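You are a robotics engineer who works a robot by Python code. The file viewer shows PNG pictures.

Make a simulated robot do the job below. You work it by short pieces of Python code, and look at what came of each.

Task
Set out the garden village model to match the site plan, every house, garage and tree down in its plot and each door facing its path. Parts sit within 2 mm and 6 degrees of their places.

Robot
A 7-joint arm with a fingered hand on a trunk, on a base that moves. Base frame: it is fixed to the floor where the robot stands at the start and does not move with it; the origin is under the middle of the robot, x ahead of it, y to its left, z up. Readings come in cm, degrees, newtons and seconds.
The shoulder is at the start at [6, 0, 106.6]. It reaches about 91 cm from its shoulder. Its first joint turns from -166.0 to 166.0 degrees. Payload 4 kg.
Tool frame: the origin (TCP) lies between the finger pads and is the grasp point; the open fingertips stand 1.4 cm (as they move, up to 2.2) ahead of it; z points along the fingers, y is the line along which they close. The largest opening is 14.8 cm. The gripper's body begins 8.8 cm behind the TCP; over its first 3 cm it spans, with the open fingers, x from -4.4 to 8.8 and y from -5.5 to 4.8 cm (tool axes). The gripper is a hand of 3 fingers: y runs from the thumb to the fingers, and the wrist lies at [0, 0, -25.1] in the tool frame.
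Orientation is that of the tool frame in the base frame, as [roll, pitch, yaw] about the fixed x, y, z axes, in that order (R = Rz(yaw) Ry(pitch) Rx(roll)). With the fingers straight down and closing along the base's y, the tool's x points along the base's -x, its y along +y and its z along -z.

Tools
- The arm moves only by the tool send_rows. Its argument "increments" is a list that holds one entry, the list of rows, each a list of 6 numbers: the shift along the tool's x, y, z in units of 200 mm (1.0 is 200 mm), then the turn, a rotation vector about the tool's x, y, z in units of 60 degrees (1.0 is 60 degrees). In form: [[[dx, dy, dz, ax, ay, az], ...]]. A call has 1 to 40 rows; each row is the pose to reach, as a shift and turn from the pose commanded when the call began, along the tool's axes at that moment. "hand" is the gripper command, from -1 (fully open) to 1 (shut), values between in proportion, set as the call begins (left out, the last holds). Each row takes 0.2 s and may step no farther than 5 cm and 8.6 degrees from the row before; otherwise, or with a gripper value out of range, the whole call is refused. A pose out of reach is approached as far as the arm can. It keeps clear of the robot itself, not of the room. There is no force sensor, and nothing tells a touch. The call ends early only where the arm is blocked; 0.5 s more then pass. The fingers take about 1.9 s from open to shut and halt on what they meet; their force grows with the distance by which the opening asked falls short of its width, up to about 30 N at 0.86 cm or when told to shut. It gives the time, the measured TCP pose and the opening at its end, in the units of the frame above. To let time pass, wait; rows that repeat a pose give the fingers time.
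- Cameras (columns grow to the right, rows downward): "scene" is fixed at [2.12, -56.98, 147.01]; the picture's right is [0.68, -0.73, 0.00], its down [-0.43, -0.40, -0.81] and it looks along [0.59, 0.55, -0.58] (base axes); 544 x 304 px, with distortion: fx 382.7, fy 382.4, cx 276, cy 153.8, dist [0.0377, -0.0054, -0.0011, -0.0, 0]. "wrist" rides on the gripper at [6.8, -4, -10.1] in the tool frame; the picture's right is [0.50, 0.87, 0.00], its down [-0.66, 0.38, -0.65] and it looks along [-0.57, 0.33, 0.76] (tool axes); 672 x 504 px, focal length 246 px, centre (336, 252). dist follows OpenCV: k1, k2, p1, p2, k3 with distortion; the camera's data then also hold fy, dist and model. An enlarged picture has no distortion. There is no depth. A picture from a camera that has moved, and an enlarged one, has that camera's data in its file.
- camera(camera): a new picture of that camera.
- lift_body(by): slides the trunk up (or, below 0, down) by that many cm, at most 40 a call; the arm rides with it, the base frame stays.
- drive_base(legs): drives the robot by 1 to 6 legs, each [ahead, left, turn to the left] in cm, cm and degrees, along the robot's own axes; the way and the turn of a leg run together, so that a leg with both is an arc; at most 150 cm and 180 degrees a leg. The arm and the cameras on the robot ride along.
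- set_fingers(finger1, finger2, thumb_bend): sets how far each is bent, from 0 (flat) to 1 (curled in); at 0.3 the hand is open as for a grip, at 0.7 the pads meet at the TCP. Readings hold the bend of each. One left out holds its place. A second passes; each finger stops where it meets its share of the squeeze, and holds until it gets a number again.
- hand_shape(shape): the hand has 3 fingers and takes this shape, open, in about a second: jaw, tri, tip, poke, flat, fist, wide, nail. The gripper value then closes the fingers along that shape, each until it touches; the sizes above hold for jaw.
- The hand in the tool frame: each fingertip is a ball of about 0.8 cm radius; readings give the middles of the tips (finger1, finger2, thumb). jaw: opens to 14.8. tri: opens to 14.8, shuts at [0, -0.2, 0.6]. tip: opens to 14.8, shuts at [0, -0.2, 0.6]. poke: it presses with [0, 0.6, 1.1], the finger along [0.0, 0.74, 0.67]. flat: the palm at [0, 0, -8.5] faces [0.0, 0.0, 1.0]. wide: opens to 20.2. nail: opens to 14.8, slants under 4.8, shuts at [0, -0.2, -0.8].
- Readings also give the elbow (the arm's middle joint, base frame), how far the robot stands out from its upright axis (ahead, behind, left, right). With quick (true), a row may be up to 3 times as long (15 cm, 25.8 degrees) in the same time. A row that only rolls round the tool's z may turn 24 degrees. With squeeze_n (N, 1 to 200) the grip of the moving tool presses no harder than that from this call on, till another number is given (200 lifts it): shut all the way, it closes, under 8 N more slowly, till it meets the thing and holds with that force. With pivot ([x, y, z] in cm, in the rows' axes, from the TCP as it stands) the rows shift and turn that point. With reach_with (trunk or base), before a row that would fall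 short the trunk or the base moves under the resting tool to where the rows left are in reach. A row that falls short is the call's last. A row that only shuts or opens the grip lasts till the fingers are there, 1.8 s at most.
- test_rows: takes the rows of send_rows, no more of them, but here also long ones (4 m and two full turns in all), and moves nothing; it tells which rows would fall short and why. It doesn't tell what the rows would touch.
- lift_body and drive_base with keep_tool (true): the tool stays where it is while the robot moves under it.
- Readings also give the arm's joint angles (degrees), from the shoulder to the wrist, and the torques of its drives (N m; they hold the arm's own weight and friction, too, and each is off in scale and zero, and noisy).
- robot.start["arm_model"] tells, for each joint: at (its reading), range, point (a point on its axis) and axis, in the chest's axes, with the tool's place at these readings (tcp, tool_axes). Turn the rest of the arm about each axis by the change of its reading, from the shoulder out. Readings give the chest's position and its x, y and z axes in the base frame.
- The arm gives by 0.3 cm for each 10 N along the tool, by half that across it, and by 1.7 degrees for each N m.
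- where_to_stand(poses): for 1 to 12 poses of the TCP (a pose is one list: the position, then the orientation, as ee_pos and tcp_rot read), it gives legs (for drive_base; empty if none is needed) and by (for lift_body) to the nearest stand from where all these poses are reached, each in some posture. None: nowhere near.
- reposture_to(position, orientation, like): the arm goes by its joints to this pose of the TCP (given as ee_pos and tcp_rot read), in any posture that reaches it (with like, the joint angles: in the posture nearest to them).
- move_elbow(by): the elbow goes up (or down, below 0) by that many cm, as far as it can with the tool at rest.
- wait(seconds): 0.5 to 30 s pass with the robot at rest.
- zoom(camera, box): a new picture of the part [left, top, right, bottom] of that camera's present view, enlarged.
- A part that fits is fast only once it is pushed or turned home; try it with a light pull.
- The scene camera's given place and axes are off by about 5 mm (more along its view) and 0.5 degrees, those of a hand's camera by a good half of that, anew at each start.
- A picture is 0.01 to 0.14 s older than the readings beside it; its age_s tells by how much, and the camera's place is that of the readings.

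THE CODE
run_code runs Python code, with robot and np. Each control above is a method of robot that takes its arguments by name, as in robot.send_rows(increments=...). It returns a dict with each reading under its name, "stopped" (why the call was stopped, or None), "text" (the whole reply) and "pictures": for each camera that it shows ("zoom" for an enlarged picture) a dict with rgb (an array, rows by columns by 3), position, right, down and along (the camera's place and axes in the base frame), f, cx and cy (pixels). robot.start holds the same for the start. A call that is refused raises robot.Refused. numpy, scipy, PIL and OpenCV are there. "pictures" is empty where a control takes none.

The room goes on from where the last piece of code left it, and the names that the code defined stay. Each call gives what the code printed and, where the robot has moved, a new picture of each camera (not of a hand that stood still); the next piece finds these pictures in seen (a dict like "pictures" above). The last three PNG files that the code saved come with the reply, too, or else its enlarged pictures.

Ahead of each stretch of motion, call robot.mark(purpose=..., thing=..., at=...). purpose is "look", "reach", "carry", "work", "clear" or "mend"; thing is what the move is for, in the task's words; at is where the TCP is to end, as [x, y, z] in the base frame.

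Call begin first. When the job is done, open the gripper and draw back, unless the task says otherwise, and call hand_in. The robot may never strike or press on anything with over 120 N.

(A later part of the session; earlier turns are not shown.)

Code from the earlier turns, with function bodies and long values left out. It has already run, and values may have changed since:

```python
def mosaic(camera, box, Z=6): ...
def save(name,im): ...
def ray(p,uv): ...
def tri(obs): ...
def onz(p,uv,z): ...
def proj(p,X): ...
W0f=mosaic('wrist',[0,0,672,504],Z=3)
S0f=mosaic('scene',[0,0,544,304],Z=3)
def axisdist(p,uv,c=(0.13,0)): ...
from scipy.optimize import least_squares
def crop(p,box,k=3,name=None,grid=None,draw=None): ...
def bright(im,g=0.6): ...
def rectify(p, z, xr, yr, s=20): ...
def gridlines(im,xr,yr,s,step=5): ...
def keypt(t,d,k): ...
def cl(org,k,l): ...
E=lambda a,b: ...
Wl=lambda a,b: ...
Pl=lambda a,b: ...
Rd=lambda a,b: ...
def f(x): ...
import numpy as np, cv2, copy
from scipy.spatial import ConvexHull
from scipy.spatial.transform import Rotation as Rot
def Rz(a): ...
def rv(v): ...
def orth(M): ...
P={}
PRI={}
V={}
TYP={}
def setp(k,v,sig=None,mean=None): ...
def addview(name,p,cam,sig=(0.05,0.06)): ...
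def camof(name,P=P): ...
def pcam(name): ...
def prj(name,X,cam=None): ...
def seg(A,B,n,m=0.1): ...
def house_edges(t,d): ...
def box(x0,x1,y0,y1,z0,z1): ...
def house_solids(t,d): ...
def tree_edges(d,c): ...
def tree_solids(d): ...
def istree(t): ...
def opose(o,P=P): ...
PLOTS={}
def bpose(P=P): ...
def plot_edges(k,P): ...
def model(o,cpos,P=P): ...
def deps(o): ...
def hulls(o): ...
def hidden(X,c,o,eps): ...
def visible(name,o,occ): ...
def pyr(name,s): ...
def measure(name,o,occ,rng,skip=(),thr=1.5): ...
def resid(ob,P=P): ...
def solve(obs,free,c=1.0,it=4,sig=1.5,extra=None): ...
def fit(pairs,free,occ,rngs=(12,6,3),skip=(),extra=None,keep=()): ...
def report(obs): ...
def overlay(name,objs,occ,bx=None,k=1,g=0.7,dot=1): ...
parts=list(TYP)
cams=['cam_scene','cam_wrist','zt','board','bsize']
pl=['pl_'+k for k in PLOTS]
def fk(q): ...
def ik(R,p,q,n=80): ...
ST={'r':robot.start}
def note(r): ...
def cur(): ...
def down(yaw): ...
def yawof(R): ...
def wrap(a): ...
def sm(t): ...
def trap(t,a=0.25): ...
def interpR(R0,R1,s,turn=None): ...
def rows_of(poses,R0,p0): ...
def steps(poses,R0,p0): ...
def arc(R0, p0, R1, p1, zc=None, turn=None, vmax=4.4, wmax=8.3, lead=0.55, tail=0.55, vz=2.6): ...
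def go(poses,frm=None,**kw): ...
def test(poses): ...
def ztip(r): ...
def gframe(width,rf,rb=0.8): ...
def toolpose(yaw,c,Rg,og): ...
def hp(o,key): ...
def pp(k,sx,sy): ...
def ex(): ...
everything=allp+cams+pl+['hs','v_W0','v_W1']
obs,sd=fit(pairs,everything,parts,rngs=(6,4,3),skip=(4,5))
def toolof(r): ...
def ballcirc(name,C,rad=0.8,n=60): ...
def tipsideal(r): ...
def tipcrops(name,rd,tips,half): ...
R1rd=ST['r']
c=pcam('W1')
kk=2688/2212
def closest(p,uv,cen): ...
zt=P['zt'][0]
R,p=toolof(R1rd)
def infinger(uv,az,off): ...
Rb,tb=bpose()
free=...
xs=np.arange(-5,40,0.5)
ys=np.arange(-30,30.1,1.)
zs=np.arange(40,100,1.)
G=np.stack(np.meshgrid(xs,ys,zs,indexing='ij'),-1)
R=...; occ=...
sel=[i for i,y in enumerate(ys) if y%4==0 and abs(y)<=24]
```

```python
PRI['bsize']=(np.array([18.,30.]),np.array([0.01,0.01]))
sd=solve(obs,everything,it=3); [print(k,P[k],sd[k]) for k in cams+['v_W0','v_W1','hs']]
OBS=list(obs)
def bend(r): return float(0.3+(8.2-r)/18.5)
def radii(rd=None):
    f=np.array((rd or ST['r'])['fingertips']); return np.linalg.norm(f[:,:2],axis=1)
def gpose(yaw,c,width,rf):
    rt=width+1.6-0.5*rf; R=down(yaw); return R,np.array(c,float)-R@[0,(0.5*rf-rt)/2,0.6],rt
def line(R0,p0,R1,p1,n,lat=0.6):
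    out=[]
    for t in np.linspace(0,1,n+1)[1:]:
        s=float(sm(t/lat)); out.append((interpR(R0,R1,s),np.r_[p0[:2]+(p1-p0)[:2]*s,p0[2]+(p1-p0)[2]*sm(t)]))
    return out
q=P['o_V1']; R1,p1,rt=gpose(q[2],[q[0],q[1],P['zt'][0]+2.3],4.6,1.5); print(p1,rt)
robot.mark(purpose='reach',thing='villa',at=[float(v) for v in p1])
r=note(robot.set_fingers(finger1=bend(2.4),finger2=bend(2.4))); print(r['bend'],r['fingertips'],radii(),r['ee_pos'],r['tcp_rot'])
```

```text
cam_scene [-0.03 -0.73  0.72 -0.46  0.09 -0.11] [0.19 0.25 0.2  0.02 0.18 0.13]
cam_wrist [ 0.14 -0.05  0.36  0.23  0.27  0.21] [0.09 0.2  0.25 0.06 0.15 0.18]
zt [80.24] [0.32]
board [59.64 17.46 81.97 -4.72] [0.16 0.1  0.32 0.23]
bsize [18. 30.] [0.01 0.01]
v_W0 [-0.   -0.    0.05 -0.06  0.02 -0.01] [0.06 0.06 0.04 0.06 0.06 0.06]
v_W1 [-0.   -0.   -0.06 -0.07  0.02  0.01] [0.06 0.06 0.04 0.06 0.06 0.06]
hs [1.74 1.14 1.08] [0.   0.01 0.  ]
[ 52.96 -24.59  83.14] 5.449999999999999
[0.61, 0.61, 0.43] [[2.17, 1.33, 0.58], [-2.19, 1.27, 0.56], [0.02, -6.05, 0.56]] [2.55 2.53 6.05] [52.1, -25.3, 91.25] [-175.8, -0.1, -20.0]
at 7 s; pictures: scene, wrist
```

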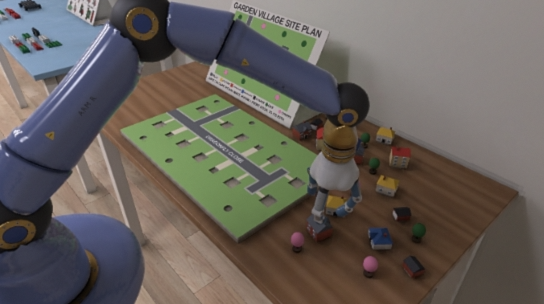

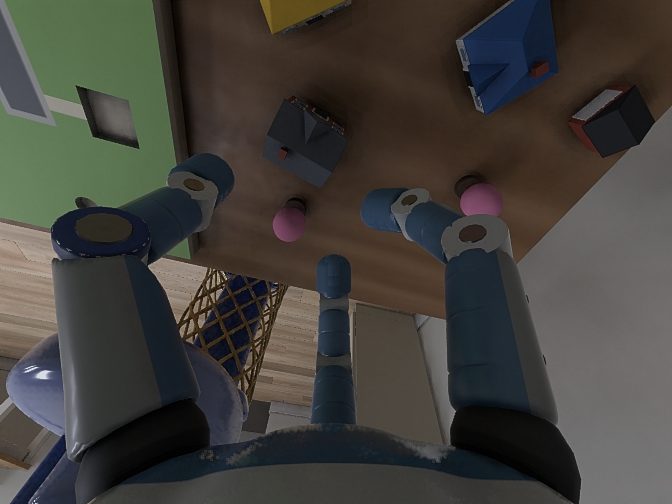

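```python
R0,p0=cur(); path=line(R0,p0,R1,p1,7); print(steps(path,R0,p0))
r=go(path,squeeze_n=8); print(r['bend'],radii(),r['tcp_rot'])
R2rd=r
W2=mosaic('wrist',[112,42,560,378],Z=4); addview('W2',W2,'wrist',sig=(0.06,0.08))
S2=mosaic('scene',[270,160,380,265],Z=6); addview('S2',S2,'scene',sig=(0.001,0.001))
save('o1.png',overlay('W2',parts+pl+['rim'],parts,k=0.8)); save('o2.png',overlay('S2',parts,parts,k=2))
```

```text
(np.float64(1.7397521274265073), np.float64(1.4178030601597584))
rows 7 stopped None pos err [-0.04  0.07  0.1 ] rot err [ 0.16  0.15 -0.17] q [4.8, 51.2, -35.1, 86.6, 34.1, 53.4, 59.4] chest [0.14, -0.01, 106.58] t 9.0
[0.61, 0.61, 0.43] [2.48 2.57 6.05] [-179.9, 0.2, -20.1]
at 9 s; pictures: scene, wrist, o1.png, o2.png
```

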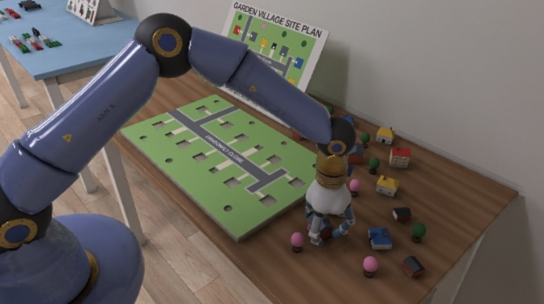

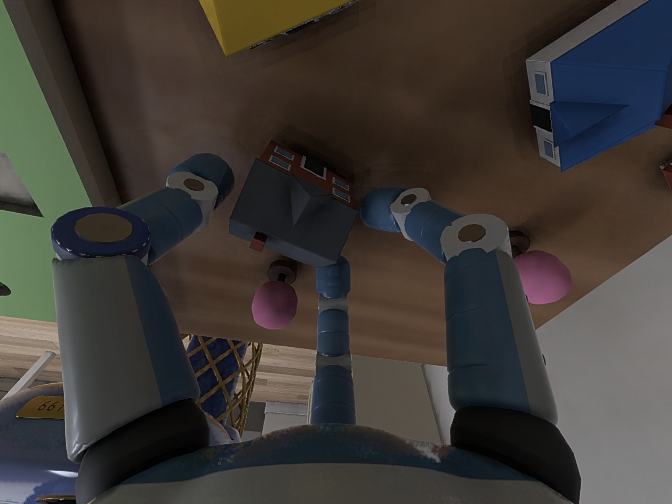

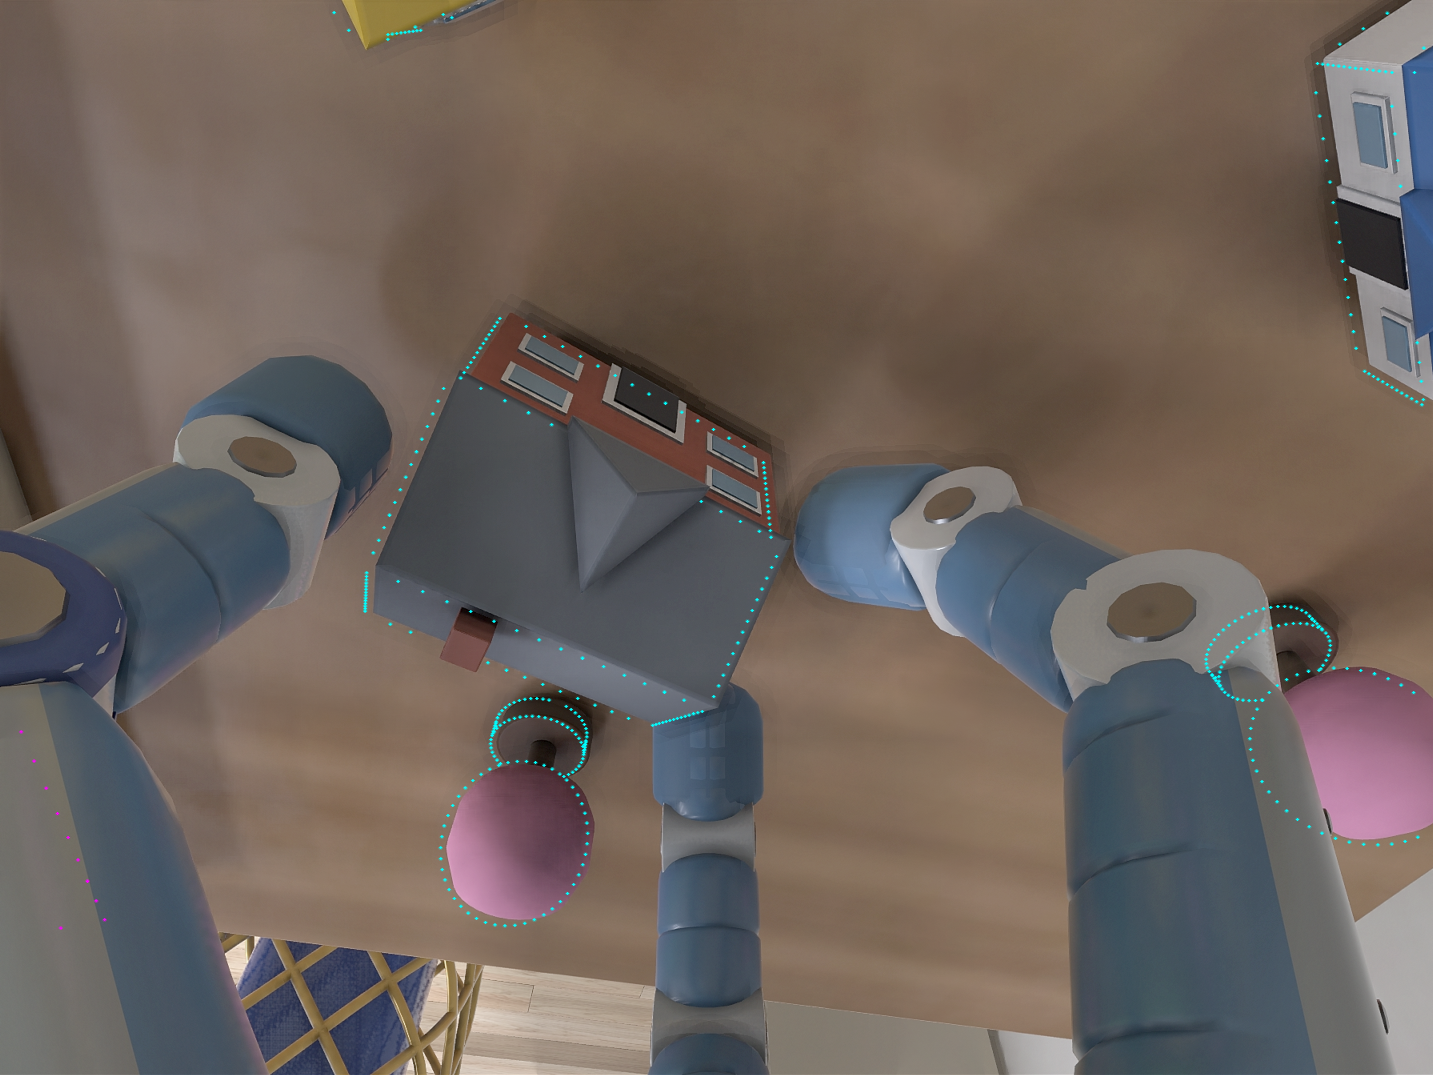

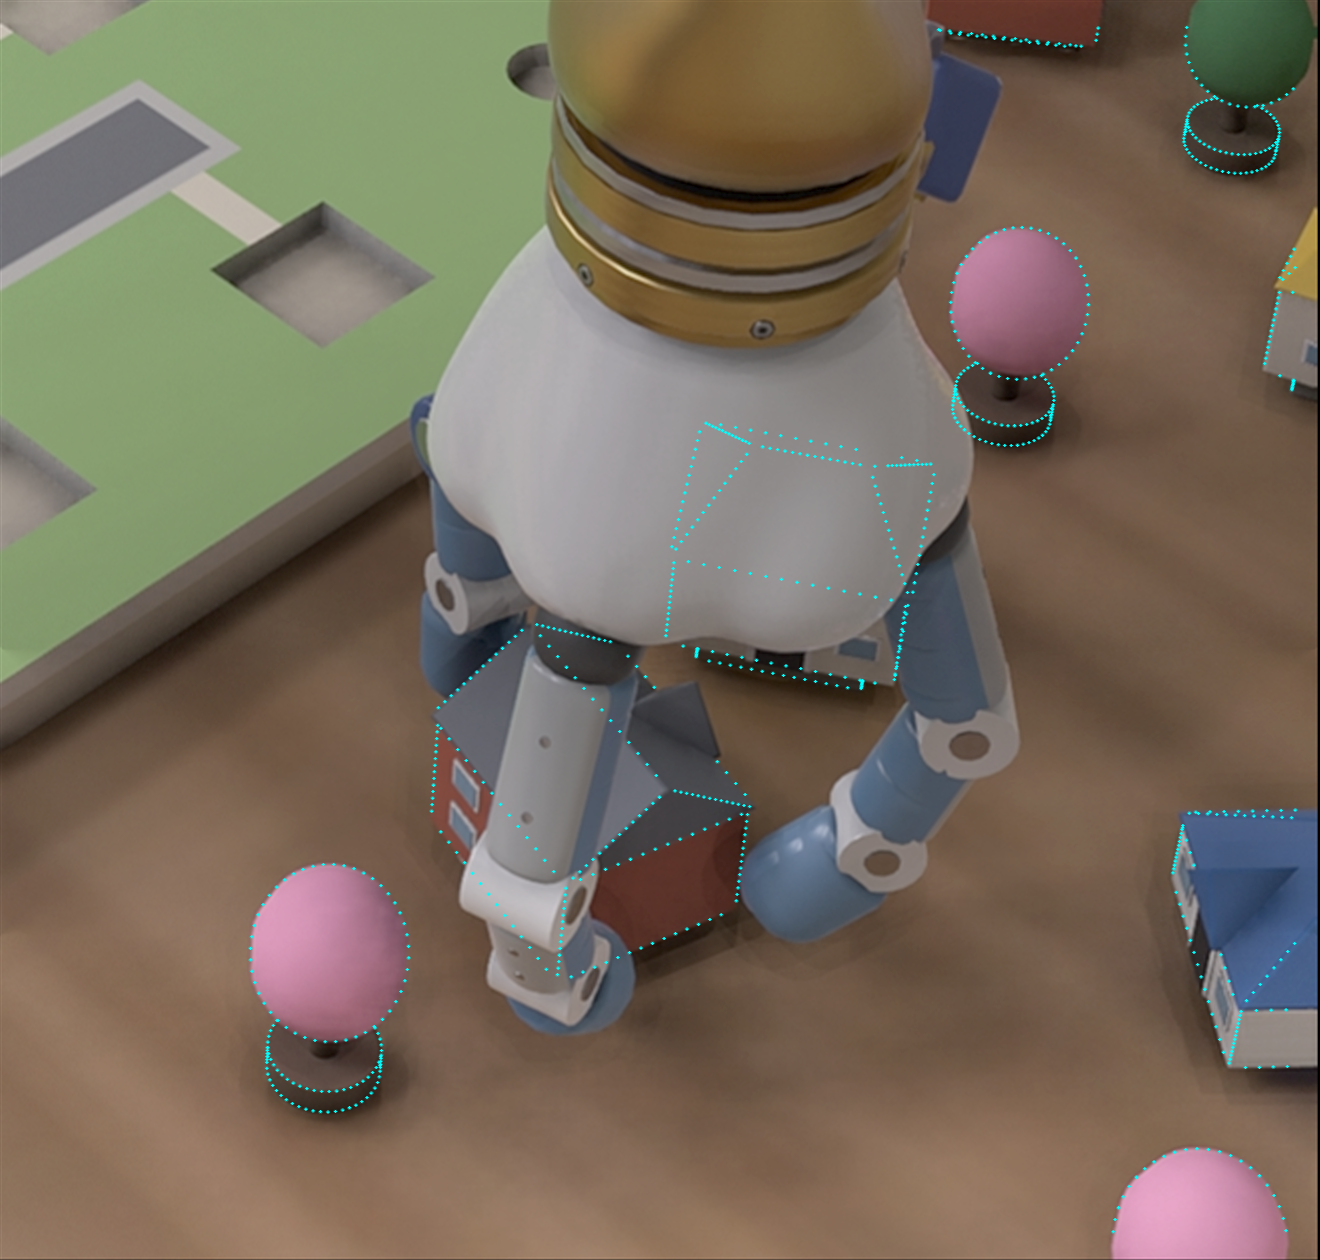

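```python
def fpt(rd,az,r,z,w,side):
    R,p=toolof(rd); e=np.array([np.cos(np.radians(az)),np.sin(np.radians(az)),0]); n=np.array([-e[1],e[0],0])
    return R@(e*r+n*w*side+[0,0,z])+p
def sideof(v,rd,az):
    R,p=toolof(rd); c=R.T@(camof(v)[1]-p); return np.sign(-np.sin(np.radians(az))*c[0]+np.cos(np.radians(az))*c[1])
dd=[('a_m','W2',R2rd,30,np.array((1151,611))/.8),('a_d','W2',R2rd,30,np.array((949,504))/.8),('a_m','S2',R2rd,30,(484,372.5)),('a_d','S2',R2rd,30,(440.5,431)),('a_m','S2',R2rd,150,(288.5,451.5)),('a_d','S2',R2rd,150,(295,492)),
('t_d','W2',R2rd,270,np.array((262,455))/.8),('t_d','S2',R2rd,270,(222.5,297)),('t_d','S1',R1rd,270,(1197,600)),('t_m','S1',R1rd,270,(1192,519)),('t_m','W1',R1rd,270,np.array((342,750))*kk),('t_d','W1',R1rd,270,np.array((628,603))*kk),
('b_m','W1',R1rd,30,np.array((1795,747))*kk),('b_d','W1',R1rd,30,np.array((1597,567))*kk),('b_m','S1',R1rd,30,(1531,674)),('b_d','S1',R1rd,30,(1515,742)),
('c_m','W0f',robot.start,30,(1621,680)),('c_d','W0f',robot.start,30,(1555,477)),('c_m','S0',robot.start,30,(147,1131)),('c_d','S0',robot.start,30,(121,1263)),
('u_m','W0f',robot.start,270,(362,685)),('u_d','W0f',robot.start,270,(421,482)),('u_m','S0',robot.start,270,(682,1220)),('u_d','S0',robot.start,270,(745,1373))]
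keys=list(dict.fromkeys(d[0] for d in dd))
def f(x):
    res=[]
    for k,v,rd,az,uv in dd:
        i=keys.index(k); w=x[-1] if k[2]=='d' else (x[-2] if k[0] in'abc' else x[-3])
        X=fpt(rd,az,x[2*i],x[2*i+1],w,sideof(v,rd,az)); o,d=ray(pcam(v),uv); e=X-o; res+=list(e-(e@d)*d)
    return res
s=least_squares(f,np.r_[np.tile([6,-3.],len(keys)),1,1,1]); print(np.std(s.fun),s.x[-3:])
for i,k in enumerate(keys): print(k,s.x[2*i:2*i+2])
print(np.array(s.fun).reshape(-1,3))
```

```text
0.04196766693965639 [1.05 0.87 0.84]
a_m [ 5.25 -4.2 ]
a_d [ 4.09 -1.03]
t_d [ 6.2  -1.75]
t_m [ 6.84 -5.27]
b_m [ 6.62 -5.02]
b_d [ 6.69 -1.67]
c_m [ 6.73 -4.62]
c_d [ 7.87 -1.42]
u_m [ 6.7  -4.76]
u_d [ 7.94 -1.52]
[[-0.06  0.05 -0.  ]
 [-0.02  0.05 -0.01]
 [ 0.04 -0.07  0.01]
 [ 0.04 -0.1  -0.01]
 [ 0.   -0.02 -0.01]
 [ 0.06 -0.05  0.02]
 [ 0.04  0.11  0.04]
 [ 0.06 -0.01  0.04]
 [ 0.08 -0.08  0.02]
 [ 0.08 -0.06  0.04]
 [ 0.06  0.01 -0.04]
 [ 0.08 -0.11 -0.11]
 [ 0.01  0.01 -0.01]
 [ 0.01 -0.01  0.  ]
 [ 0.01  0.01  0.01]
 [-0.    0.01  0.  ]
 [ 0.03  0.    0.  ]
 [ 0.04  0.03  0.02]
 [-0.02  0.01 -0.  ]
 [-0.03 -0.01 -0.02]
 [-0.01 -0.03  0.01]
 [ 0.03  0.01  0.02]
 [-0.04  0.03 -0.01]
 [-0.01 -0.01 -0.02]]
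at 9 s; pictures: none, as the robot has not moved
```

```python
lib3=r'''
def chain(rs):
    out=[]
    for az,r in zip((30,150,270),rs):
        e=np.array([np.cos(np.radians(az)),np.sin(np.radians(az)),0]); xs=[0.8,2.5,5.93,8.2]
        M=(np.interp(r,xs,[4.2,5.25,6.7,6.73]),np.interp(r,xs,[-3.6,-4.2,-5.1,-4.65])); D=(np.interp(r,xs,[2.7,4.09,6.5,7.9]),np.interp(r,xs,[-0.6,-1.03,-1.7,-1.45]))
        pts=[(3.6,-9.5,1.25),(M[0],M[1],1.25),(D[0],D[1],1.0),(r+0.15*(D[0]-r),0.6+0.15*(D[1]-0.6),1.0)]
        for a,b in zip(pts[:-1],pts[1:]):
            for t in np.linspace(0,1,7):
                q=np.array(a)*(1-t)+np.array(b)*t; out.append(np.r_[e*q[0]+[0,0,q[1]],q[2]])
    return np.array(out)
def handmask(name,rd,grow=0.12):
    R,p=toolof(rd); H,W=V[name]['p']['rgb'].shape[:2]; m=np.zeros((H//2,W//2),np.uint8); Rc,tc=camof(name)
    S=list(chain(radii(rd)))
    if V[name]['cam']=='scene': S+=[np.array([0,0,z,r]) for z,r in((-11,5.6),(-14,5),(-17,4.6),(-20,4.6),(-25,5.5))]+[np.array([6.8,-4,-11,2.6]),np.array([5,-3,-13,1.8])]
    for s in S:
        C=R@s[:3]+p
        if (C-tc)@Rc[:,2]<s[3]+grow+0.3: continue
        cv2.fillConvexPoly(m,cv2.convexHull(np.clip(ballcirc(name,C,s[3]+grow,24)/2,-1e4,1e4).astype(np.int32)),1)
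    if V[name]['cam']=='wrist':
        pp=V[name]['p']; v0=int((pp['cy']+pp['f']*(418-252)/246.3)/2); m[max(v0,0):]=1
    else:
        q=rd['joint angles']; pt=fk(q)[3]+rd['chest position']; hd=rd['robot x, y, heading'][2]; pt=(pt-rd['chest position'])@Rz(hd).T+rd['chest position']
        for a,b in((pt[1],pt[3]),(pt[3],pt[4]),(pt[4],pt[5])):
            for t in np.linspace(0,1,10): cv2.fillConvexPoly(m,cv2.convexHull(np.clip(ballcirc(name,a*(1-t)+b*t,7,24)/2,-1e4,1e4).astype(np.int32)),1)
    V[name]['mask']=m; V[name]['rd']=rd
MOUNT=orth(np.array([[0.5,0.866,0],[-0.6545,0.3779,-0.6549],[-0.5672,0.3275,0.7557]]).T); MPOS=np.array([6.87,-3.97,-10.14])
def tooltrue(name):
    # tool pose that goes with the fitted pose of this wrist view
    R,p=toolof(V[name]['rd']); n=P['v_'+name]; dR=rv(n[3:]); Rc=dR@V[name]['R']; Rt=Rc@MOUNT.T
    return Rt,V[name]['t']+n[:3]-Rt@MPOS
'''
open('lib3.py','w').write(lib3); exec(lib3)
for v,rd in(('W0',robot.start),('W1',R1rd),('W2',R2rd)):
    R,p=toolof(rd); print(R.T@(V[v]['t']-p),np.degrees(Rot.from_matrix(MOUNT.T@R.T@V[v]['R']).as_rotvec()))
    PRI['v_'+v]=(np.zeros(6),np.array([.07]*3+[.12]*3)); V[v]['rd']=rd
handmask('W2',R2rd); handmask('S2',R2rd)
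sv=PRI['v_W2']; PRI['v_W2']=(np.zeros(6),np.array([.3]*3+[.3]*3))
o2,sd=fit([('W2',o) for o in parts+pl+['rim']],['v_W2'],parts,rngs=(30,16,8,4),skip=(4,5)); report(o2); print(P['v_W2']); PRI['v_W2']=sv
everything+=['v_W2']; OBS+=o2
sd=solve(OBS,everything,it=5,c=1.5); [print(k,P[k],sd[k]) for k in cams+['v_W0','v_W1','v_W2','hs']]
im=overlay('W2',parts+pl+['rim'],parts,k=0.8); m=cv2.resize(V['W2']['mask'],im.shape[1::-1]); im[m>0]=im[m>0]//2+[60,0,0]; save('o1.png',im)
Rt,pt_=tooltrue('W2'); Ro,to=opose('V1'); print('villa in tool',Rt.T@(to-pt_),P['o_V1'][2]-yawof(Rt))
```

```text
[  6.91  -4.03 -10.15] [ 0.03 -0.07  0.02]
[  6.71  -4.02 -10.46] [ 0.03 -0.08  0.01]
[  6.86  -3.91 -10.29] [-0.07  0.04 -0.12]
W2 V1:108/112,0.3 C1:8/14,0.9 B1:37/45,0.4 K_a:61/95,0.8 K_b:19/24,0.3
[-0.09  0.11  0.01 -0.03 -0.14 -0.13]
cam_scene [-0.   -0.77  0.69 -0.47  0.1  -0.11] [0.19 0.25 0.19 0.02 0.18 0.13]
cam_wrist [ 0.11 -0.02  0.34  0.26  0.24  0.25] [0.1  0.2  0.24 0.07 0.15 0.18]
zt [80.26] [0.31]
board [59.67 17.43 81.99 -4.73] [0.16 0.1  0.31 0.23]
bsize [18. 30.] [0.01 0.01]
v_W0 [-0.   -0.    0.06 -0.06 -0.01  0.03] [0.07 0.07 0.04 0.07 0.07 0.07]
v_W1 [ 0.04 -0.06 -0.07 -0.08  0.05  0.06] [0.05 0.05 0.04 0.07 0.08 0.07]
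v_W2 [-0.05  0.05 -0.   -0.02 -0.09 -0.09] [0.05 0.05 0.04 0.07 0.08 0.07]
hs [1.74 1.14 1.08] [0.   0.01 0.  ]
villa in tool [ 0.18 -2.29  3.13] 0.1487650129745326
at 9 s; pictures: o1.png
```

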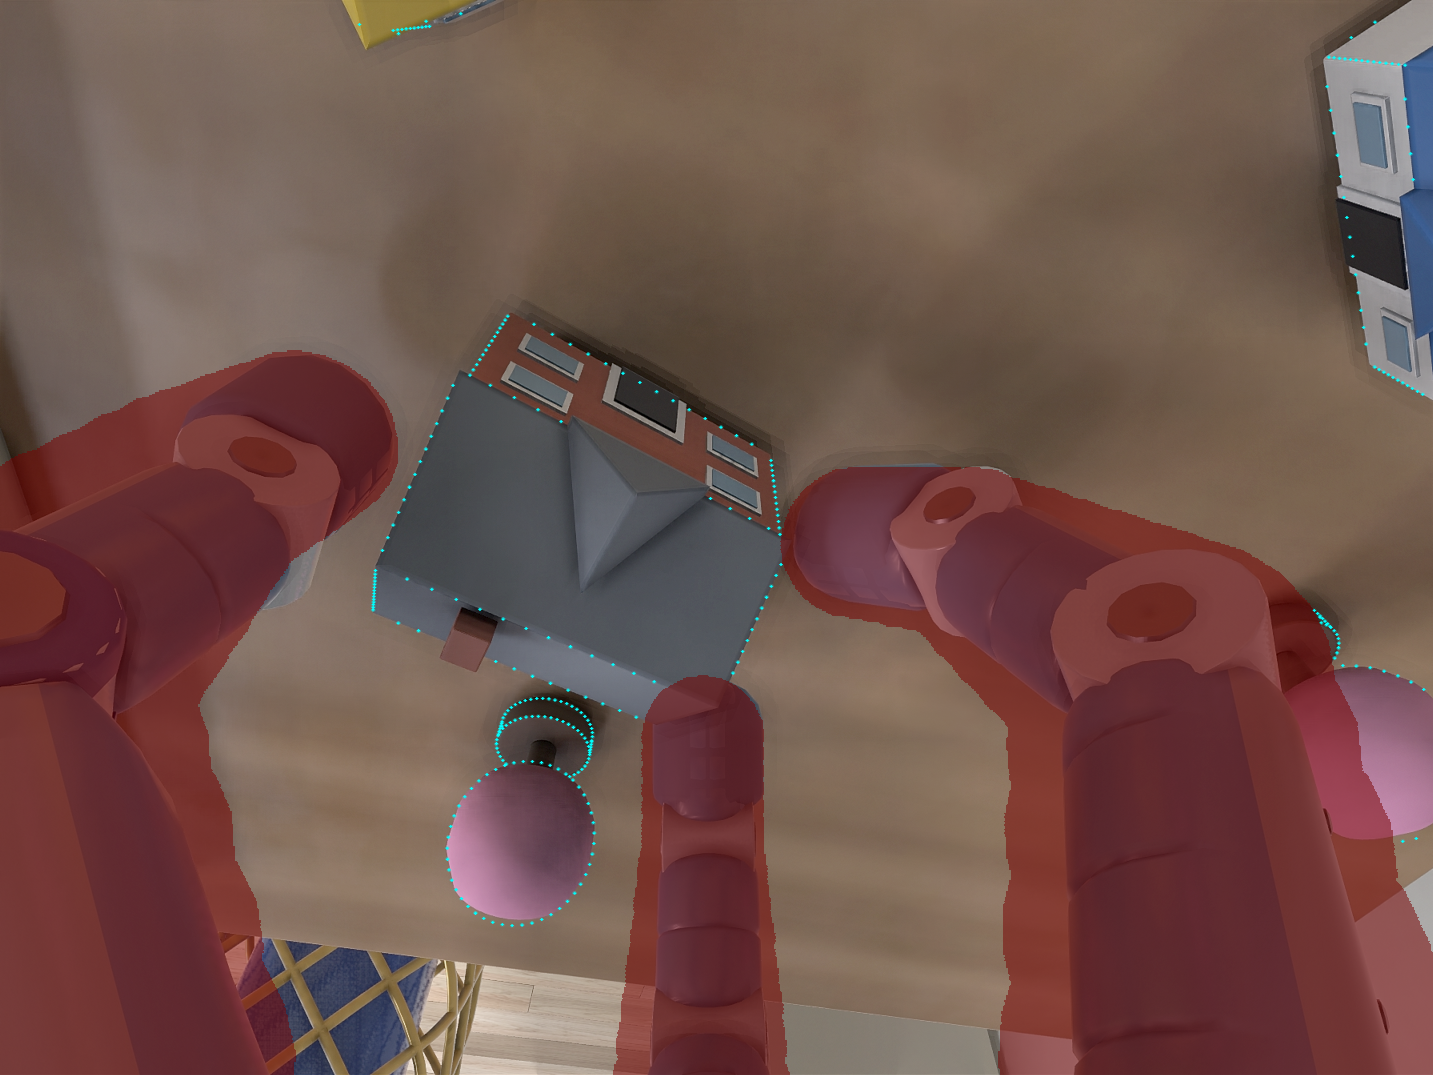

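```python
c=robot.camera(camera='wrist'); print(c['text']); print([k for k in c]); print(c['pictures']['wrist']['position'],seen.keys() if 'seen' in globals() else None)
print(R2rd['text'])
for rd,v in((robot.start,'W0'),(R1rd,'W1'),(R2rd,'W2')):
    R,p=toolof(rd); Rf,pf,_,_=fk(rd['joint angles']); pf=pf+[0,0,106.58]
    print(v,'ee',p,'fk',pf,'from cam',V[v]['t']-V[v]['R']@MOUNT.T@MPOS,'fit',tooltrue(v)[1])
```

```text
taken
['stopped', 'text', 'taken', 'pictures']
[ 60.73 -23.23  93.51] dict_keys(['scene', 'wrist'])
clock: 9.0
ee_pos: [52.92, -24.52, 83.24]
tcp_rot: [-179.9, 0.2, -20.1]
finger_gap: 6.06
shape: fingers
bend: [0.61, 0.61, 0.43]
fingertips: [[2.18, 1.18, 0.63], [-2.29, 1.16, 0.65], [0.02, -6.05, 0.56]]
joint angles: [4.8, 51.2, -35.1, 86.6, 34.1, 53.4, 59.4]
joint torques: [0.38, -17.59, -3.1, -4.93, 0.09, -0.1, -0.09]
elbow: [33.83, -4.57, 125.2]
joints allow a turn about the tool's z of: [130.0, -290.0]
trunk travel left (down, up): [-50.1, 8.9]
robot x, y, heading: [0.15, 0.18, 0.1]
stands out: [63.6, 28.5, 31.2, 30.2]
chest position: [0.14, -0.01, 106.58]
chest axes: [[1.0, 0.0, -0.0001], [0.0, 1.0, 0.0], [0.0001, 0.0, 1.0]]
W0 ee [ 22.11 -24.92 113.74] fk [ 22.07 -25.   113.75] from cam [ 22.07 -25.   113.74] fit [ 22.07 -25.01 113.8 ]
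W1 ee [ 52.11 -25.3   91.25] fk [ 52.04 -25.28  91.44] from cam [ 51.97 -25.21  91.57] fit [ 52.   -25.29  91.51]
W2 ee [ 52.92 -24.52  83.24] fk [ 52.94 -24.48  83.33] from cam [ 52.88 -24.58  83.4 ] fit [ 52.84 -24.52  83.38]
at 9 s; pictures: none, as the robot has not moved
```

```python
def bend(r): return float(np.interp(-r,[-8.2,-5.98,-2.52,-0.8,1.0],[0.3,0.42,0.6135,0.7,0.79]))
EST=tooltrue('W2')
r=note(robot.set_fingers(finger1=bend(0.9),finger2=bend(0.9),thumb_bend=bend(4.8))); print(r['text'],radii())
def wview(name,box=[112,42,560,378],Z=4):
    p=mosaic('wrist',box,Z=Z); addview(name,p,'wrist',sig=(0.1,0.15)); handmask(name,ST['r']); return p
def sview(name,box,Z=6):
    p=mosaic('scene',box,Z=Z); addview(name,p,'scene',sig=(0.001,0.001)); handmask(name,ST['r']); return p
wview('W3',[200,110,424,278],Z=6); save('o1.png',overlay('W3',['V1'],parts))
```

```text
clock: 10.3
ee_pos: [52.91, -24.52, 83.28]
tcp_rot: [-179.9, 0.2, -20.1]
finger_gap: 4.65
shape: fingers
bend: [0.63, 0.63, 0.48]
fingertips: [[1.73, 1.01, 0.8], [-1.72, 1.02, 0.8], [-0.02, -4.83, 0.56]]
joint angles: [4.8, 51.2, -35.1, 86.6, 34.1, 53.4, 59.4]
joint torques: [0.34, -17.43, -2.97, -4.92, 0.03, 0.07, -0.06]
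elbow: [33.94, -4.62, 125.6]
trunk travel left (down, up): [-50.1, 8.9]
robot x, y, heading: [0.15, 0.18, 0.1]
stands out: [63.6, 28.5, 31.2, 30.2]
chest position: [0.14, -0.01, 106.58]
chest axes: [[1.0, 0.0, -0.0001], [0.0, 1.0, 0.0], [0.0001, 0.0, 1.0]] [2.   2.   4.83]
at 10 s; pictures: scene, wrist, o1.png
```

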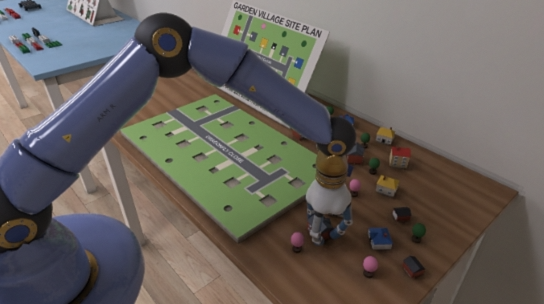

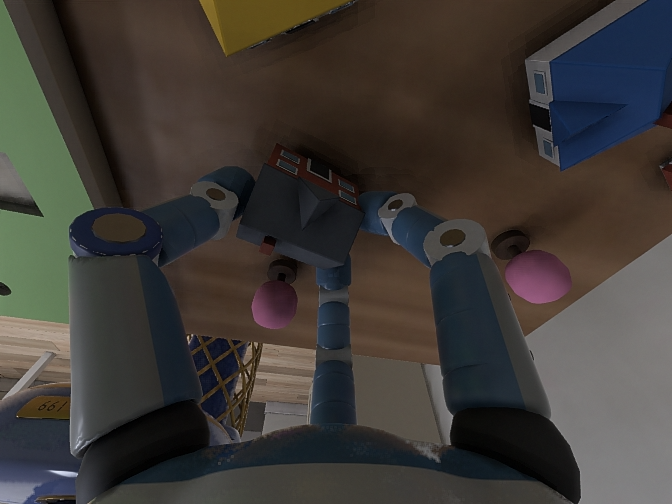

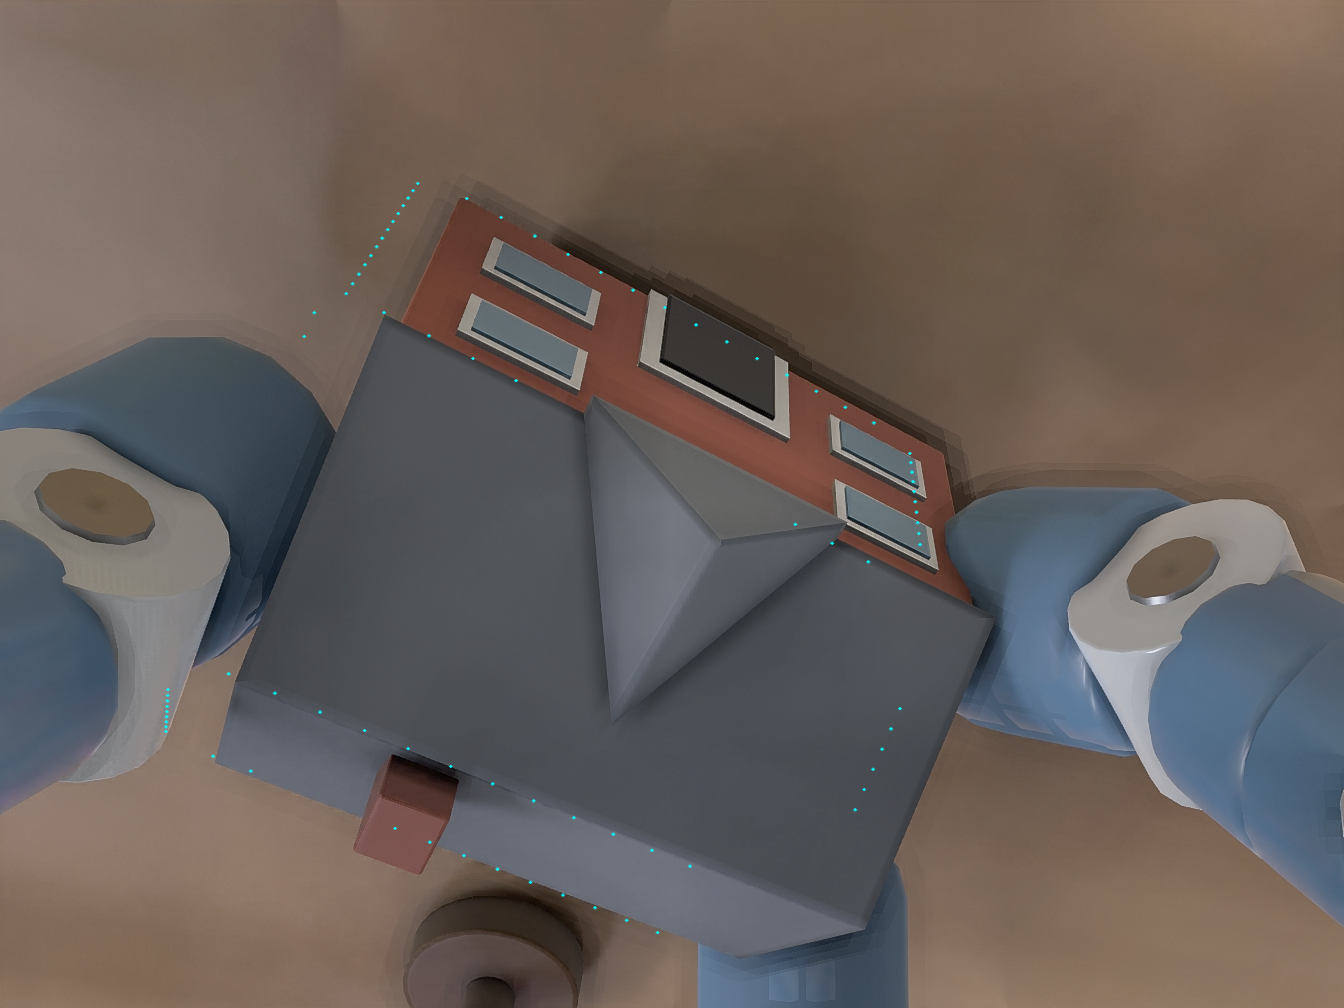

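```python
def sameview(new,old):
    V[new]['R']=V[old]['R'].copy(); V[new]['t']=V[old]['t'].copy(); P['v_'+new]=P['v_'+old].copy()
def set6(o,R,t,sig=(0.5,5)):
    yaw=np.degrees(np.arctan2(R[1,0]-R[0,1],R[0,0]+R[1,1])); w=np.degrees(Rot.from_matrix(R@Rz(-yaw)).as_rotvec())
    setp('o_'+o,[t[0],t[1],t[2],yaw,w[0],w[1]],[sig[0]]*3+[sig[1]]*3)
def newobj(n,ty,R,t,sig=(0.5,5)):
    TYP[n]=ty; set6(n,R,t,sig)
    if istree(ty): PRI['o_'+n][1][3]=0.01
def intool(v,o):
    Rt,pt_=tooltrue(v); Ro,to=opose(o); return Rt.T@Ro,Rt.T@(to-pt_)
def rdeg(R): return np.degrees(Rot.from_matrix(R).as_rotvec())
sameview('W3','W2'); handmask('W3',ST['r'],0.0)
Rt,pt_=tooltrue('W3'); Ro,to=opose('V1'); newobj('V1h','villa',Ro,to+Rt@[0,0.35,0])
o3,sd=fit([('W3','V1h')],['o_V1h'],[],rngs=(24,12,6,4),skip=(4,5)); report(o3); print(P['o_V1h'],sd,P['o_V1'],P['zt'])
Rh,th=intool('W3','V1h'); print(th,rdeg(Rh@np.diag([1,-1,-1])))
save('o1.png',overlay('W3',['V1h'],[]))
```

```text
W3 V1h:88/93,0.3
[ 53.71 -22.68  80.26 -19.61   1.38  -0.39] {'o_V1h': array([0.01, 0.01, 0.01, 0.08, 0.1 , 0.09])} [ 53.79 -22.42 -19.93] [80.26]
[ 0.19 -2.02  3.12] [ 1.31  0.09 -0.46]
at 10 s; pictures: o1.png
```

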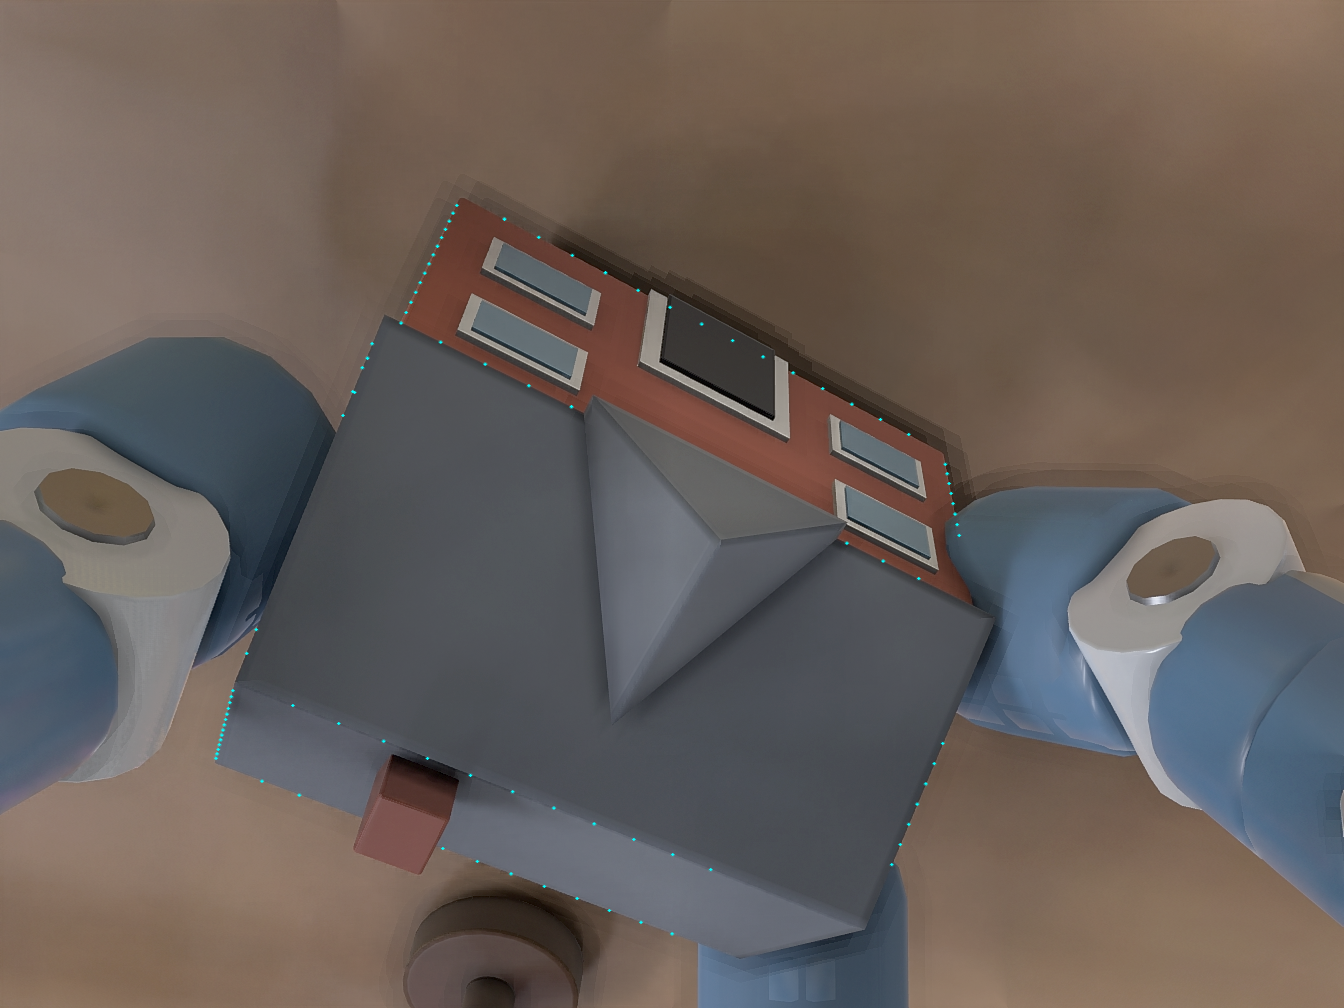

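```python
s0,w0,w0f,s0f=pcam('S0'),pcam('W0'),pcam('W0f'),pcam('S0f'); zt=P['zt'][0]
print('plan BL',tri([(s0,(586,486)),(w0,(1709,1131))]))
for a,b in (((1004,584),(1246,1106)),((696,434),(1596,1204)),((799,488),(1477,1167)),((923,260),(1393,1430)),((1018,669),(1217,1021))): print(tri([(s0,a),(w0,b)]))
A=np.array([tri([(s0,a),(w0,b)])[0] for a,b in (((1004,584),(1246,1106)),((696,434),(1596,1204)),((799,488),(1477,1167)),((1018,669),(1217,1021)),((917,278),(1394,1419)),((981,464),(1289,1230)),((705,331),(1608,1316)),((773,186),(1568,1491)))])
cP=A.mean(0); nP=np.linalg.svd(A-cP)[2][2]; nP*=-np.sign(nP[0]); print(cP,nP,(A-cP)@nP)
def onplane(p,uv,c,n):
    o,d=ray(p,uv); return o+d*((c-o)@n)/(d@n)
PLAN=np.array([onplane(s0,uv,cP,nP) for uv in((1079,768),(1316,193),(741,5),(586,486))]); print(PLAN)
print('stand foot',[onz(s0,uv,zt+0.3) for uv in((1082,772),(1290,664),(1196,591))])
print('table back edge',[onz(s0,uv,zt) for uv in((1200,560),(1710,800),(2030,955))],onz(s0f,(1545,575),zt))
print('wall foot',[onz(w0f,uv,0) for uv in((318,402),(345,10),(355,415))], 'wall corner ray',[onz(w0f,(260,426),z) for z in(8,10,12)],[onz(w0f,(3,530),z) for z in(60,80,100)])
save('c1.png',bright(crop(S0f,[1380,470,1630,720],4,grid=50)))
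```

```text
plan BL (array([87.35, 60.08, 80.25]), [0.3947832150256525, 0.3947832150256533])
(array([87.46, 21.68, 86.58]), [0.02074916848522028, 0.020749168485221257])
(array([89.45, 50.18, 86.16]), [0.029201729965195822, 0.029201729965178662])
(array([88.5 , 39.58, 86.21]), [0.005869741144727368, 0.00586974114474979])
(array([98.43, 38.44, 97.96]), [0.059048607530730504, 0.05904860753072979])
(array([85.2 , 18.49, 83.3 ]), [0.004705433345687034, 0.004705433345696487])
[90.85 36.93 90.41] [-0.85  0.07  0.51] [-0.2  -0.    0.05 -0.19 -0.11  0.53  0.11 -0.18]
[[ 82.87  11.85  80.75]
 [ 99.26  11.05 108.16]
 [103.38  59.34 108.03]
 [ 86.87  58.85  80.62]]
stand foot [array([82.91, 11.67, 80.56]), array([99.98, 10.55, 80.56]), array([103.22,  20.18,  80.56])]
table back edge [array([107.06,  22.94,  80.26]), array([104.12, -14.29,  80.26]), array([102.34, -32.49,  80.26])] [100.43 -51.11  80.26]
wall foot [array([  97.03, -104.44,    0.  ]), array([  45.19, -100.57,    0.  ]), array([ 96.38, -99.47,   0.  ])] wall corner ray [array([  99.86, -107.03,    8.  ]), array([  98.4 , -105.68,   10.  ]), array([  96.94, -104.33,   12.  ])] [array([ 83.65, -92.17,  60.  ]), array([ 62.17, -72.24,  80.  ]), array([ 40.68, -52.3 , 100.  ])]
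at 10 s; pictures: c1.png
```

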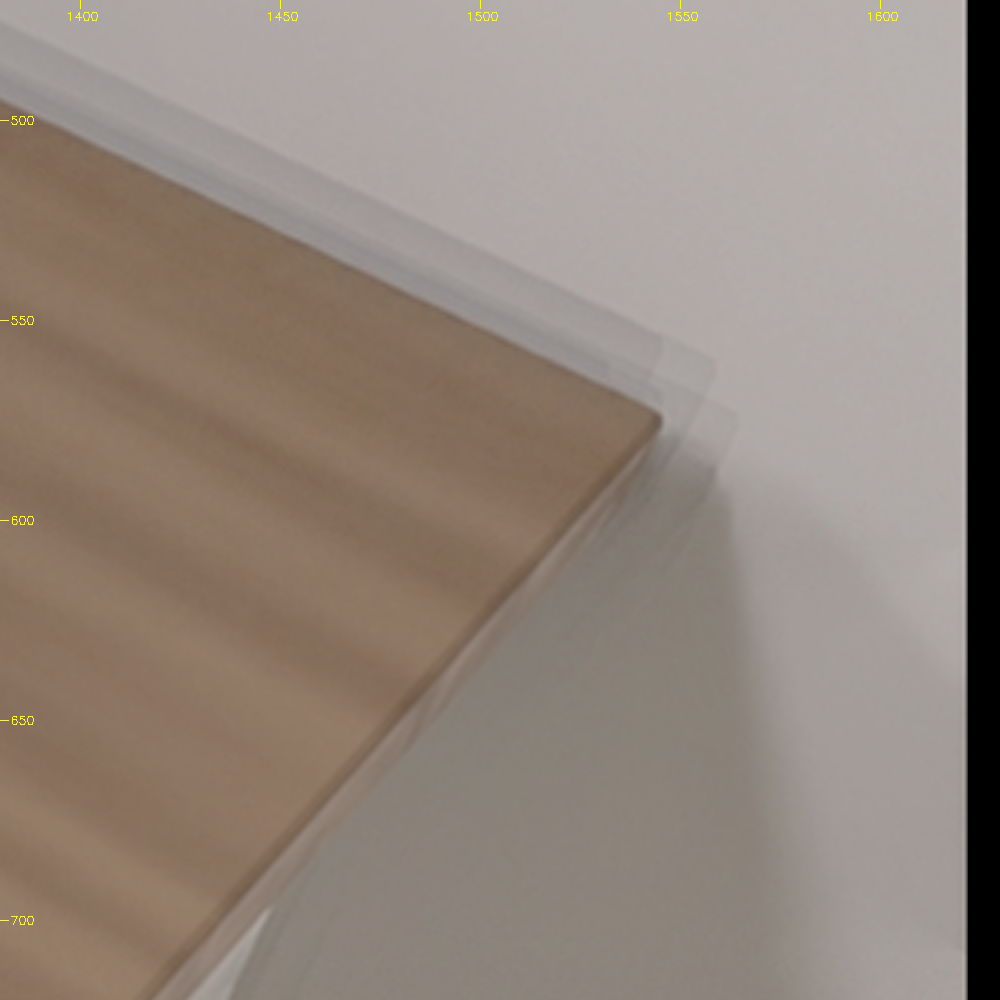

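```python
lib4=r'''
from scipy.spatial import cKDTree
_kd={}
def surf(S,h=0.15):
    out=[]
    for s in S:
        H=ConvexHull(s)
        for a,b,c in s[H.simplices]:
            n=int(np.ceil(max(np.linalg.norm(a-b),np.linalg.norm(a-c),np.linalg.norm(b-c))/h))+1
            u,v=np.meshgrid(np.linspace(0,1,n),np.linspace(0,1,n)); m=u+v<=1+1e-9; out.append(a+u[m][:,None]*(b-a)+v[m][:,None]*(c-a))
    X=np.concatenate(out); return X[np.unique(np.round(X/(h*0.7)).astype(int),axis=0,return_index=True)[1]]
def kd(ty):
    if ty not in _kd:
        d=P['d_'+ty]; S=tree_solids(d) if istree(ty) else house_solids(ty,d); _kd[ty]=(cKDTree(surf(S)),surf(S,0.7))
    return _kd[ty]
PLANKD=cKDTree(surf([np.r_[PLAN,PLAN-nP*0.5],np.array([(82.9,11.7,z) for z in(80.2,80.6)]+[(100,10.3,z) for z in(80.2,80.6)]+[(104,58,z) for z in(80.2,80.6)]+[(87,59,z) for z in(80.2,80.6)]),np.array([(86,18,81),(100,17,81),(97,17,102),(103,52,81),(89,53,81),(100,52,102)])],0.4))
BODY=np.array([[0,0,-11.5,3.0]]+[[3.3*np.cos(a),3.3*np.sin(a),-11,2.3] for a in np.radians(np.arange(30,390,60))]+[[0,0,-15,4.7],[0,0,-19,4.7],[0,0,-25.1,5.6],[7.2,-4.15,-11.2,2.4],[5.5,-3.2,-13,1.6]])
def clearance(poses,rs,objs,held=None,sub=3,frm=None,verbose=True,body=True):
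    seq=[frm if frm is not None else poses[0]]+list(poses); best={}; ch=chain(rs); S=np.r_[ch,BODY]
    if held is not None:
        ty,Rh,th=held; X=kd(ty)[1]@Rh.T+th; S=np.r_[S,np.c_[X,np.zeros(len(X))]]
    nh=len(ch)+len(BODY); Rb,tb=bpose()
    def upd(k,d,i):
        for tag,sl in(('',slice(0,nh)),('*',slice(nh,None))):
            if len(d[sl]) and d[sl].min()<best.get(k+tag,(99,))[0]: best[k+tag]=(float(d[sl].min()),i)
    for i in range(len(seq)-1):
        for s in np.linspace(0,1,sub+1)[1:]:
            R=interpR(seq[i][0],seq[i+1][0],s); p=seq[i][1]*(1-s)+seq[i+1][1]*s; C=S[:,:3]@R.T+p
            for o in objs:
                Ro,to=opose(o)
                if np.linalg.norm((to-p)[:2])>17 or p[2]>100: continue
                upd(o,kd(TYP[o])[0].query((C-to)@Ro,distance_upper_bound=9)[0]-S[:,3],i)
            upd('plan',PLANKD.query(C,distance_upper_bound=12)[0]-S[:,3],i); upd('wall',(106.3+0.083*C[:,1]-C[:,0])-S[:,3],i); upd('table',C[:,2]-S[:,3]-P['zt'][0],i)
            b=(C-tb)@Rb; upd('board',np.linalg.norm(np.maximum(np.c_[abs(b[:,:2])-P['bsize'],b[:,2]],0),axis=1)-S[:,3],i)
    res={k:(round(v[0],2),v[1]) for k,v in sorted(best.items(),key=lambda kv:kv[1][0]) if v[0]<2.0}
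    if verbose: print('clear',res)
    return res
def plotpose(k,h,tyaw=None):
    Rb,tb=bpose(); return Rz(P['board'][3]+PLOTS[k][1] if tyaw is None else tyaw),Rb@np.r_[P['pl_'+k],h]+tb
def toolfor(Ro,to,Rh,th):
    R=Ro@Rh.T; return R,to-R@th
'''
open('lib4.py','w').write(lib4); exec(lib4)
loose=[o for o in parts if o!='V1']; placed=[]
EST=tooltrue('W3'); Rh,th=intool('W3','V1h')
R1,p1=toolfor(*plotpose('Vnear',0.8),Rh,th); print(p1,yawof(R1))
path=arc(*EST,R1,p1,zc=EST[1][2]+6.0,lead=0.5,tail=0.7); print(len(path),steps(path,*EST))
clearance(path,radii(),loose,('villa',Rh,th),frm=EST); print(np.array([p for _,p in path]))
```

```text
[51.91 17.12 85.96] -5.196744958456061
17 (np.float64(4.218041513393962), np.float64(1.5138299565636912))
clear {'table*': (0.34, 0), 'board*': (0.8, 16), 'K_a': (1.89, 0)}
[[ 52.84 -24.52  84.51]
 [ 52.84 -24.49  86.87]
 [ 52.82 -23.56  88.93]
 [ 52.77 -21.27  89.38]
 [ 52.69 -17.65  89.38]
 [ 52.6  -13.43  89.38]
 [ 52.5   -9.21  89.38]
 [ 52.41  -5.    89.38]
 [ 52.31  -0.78  89.38]
 [ 52.22   3.44  89.38]
 [ 52.12   7.66  89.38]
 [ 52.03  11.8   89.38]
 [ 51.96  14.92  89.38]
 [ 51.92  16.68  89.37]
 [ 51.91  17.12  88.37]
 [ 51.91  17.12  86.79]
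 [ 51.91  17.12  85.96]]
at 10 s; pictures: none, as the robot has not moved
```

```python
path=arc(*EST,R1,p1,zc=EST[1][2]+6.0,lead=0.45,tail=0.35,vz=2.0); print(len(path),steps(path,*EST)); clearance(path,radii(),loose,('villa',Rh,th),frm=EST)
robot.mark(purpose='carry',thing='villa',at=[float(v) for v in p1])
r=go(path,frm=EST); print(r['bend'],radii())
wview('W4',[0,0,672,420],Z=4); sview('S4',[120,100,300,200])
newobj('V1h','villa',*plotpose('Vnear',0.8))
save('o1.png',overlay('W4',['V1h']+pl+['rim'],['V1h'],k=0.6)); save('o2.png',overlay('S4',['V1h']+pl,['V1h'],k=1.3))
```

```text
16 (np.float64(4.273832569519547), np.float64(1.5338530232535443))
clear {'table*': (0.2, 0), 'board*': (0.8, 15), 'K_a': (1.85, 0), 'table': (1.98, 0)}
rows 16 stopped None pos err [-0.06 -0.16 -0.09] rot err [-0.08  0.12  0.2 ] q [-44.7, 42.4, -33.0, 96.4, 26.9, 50.1, 95.8] chest [0.15, 0.01, 106.58] t 13.9
[0.63, 0.63, 0.49] [2.06 2.07 4.87]
at 14 s; pictures: scene, wrist, o1.png, o2.png
```

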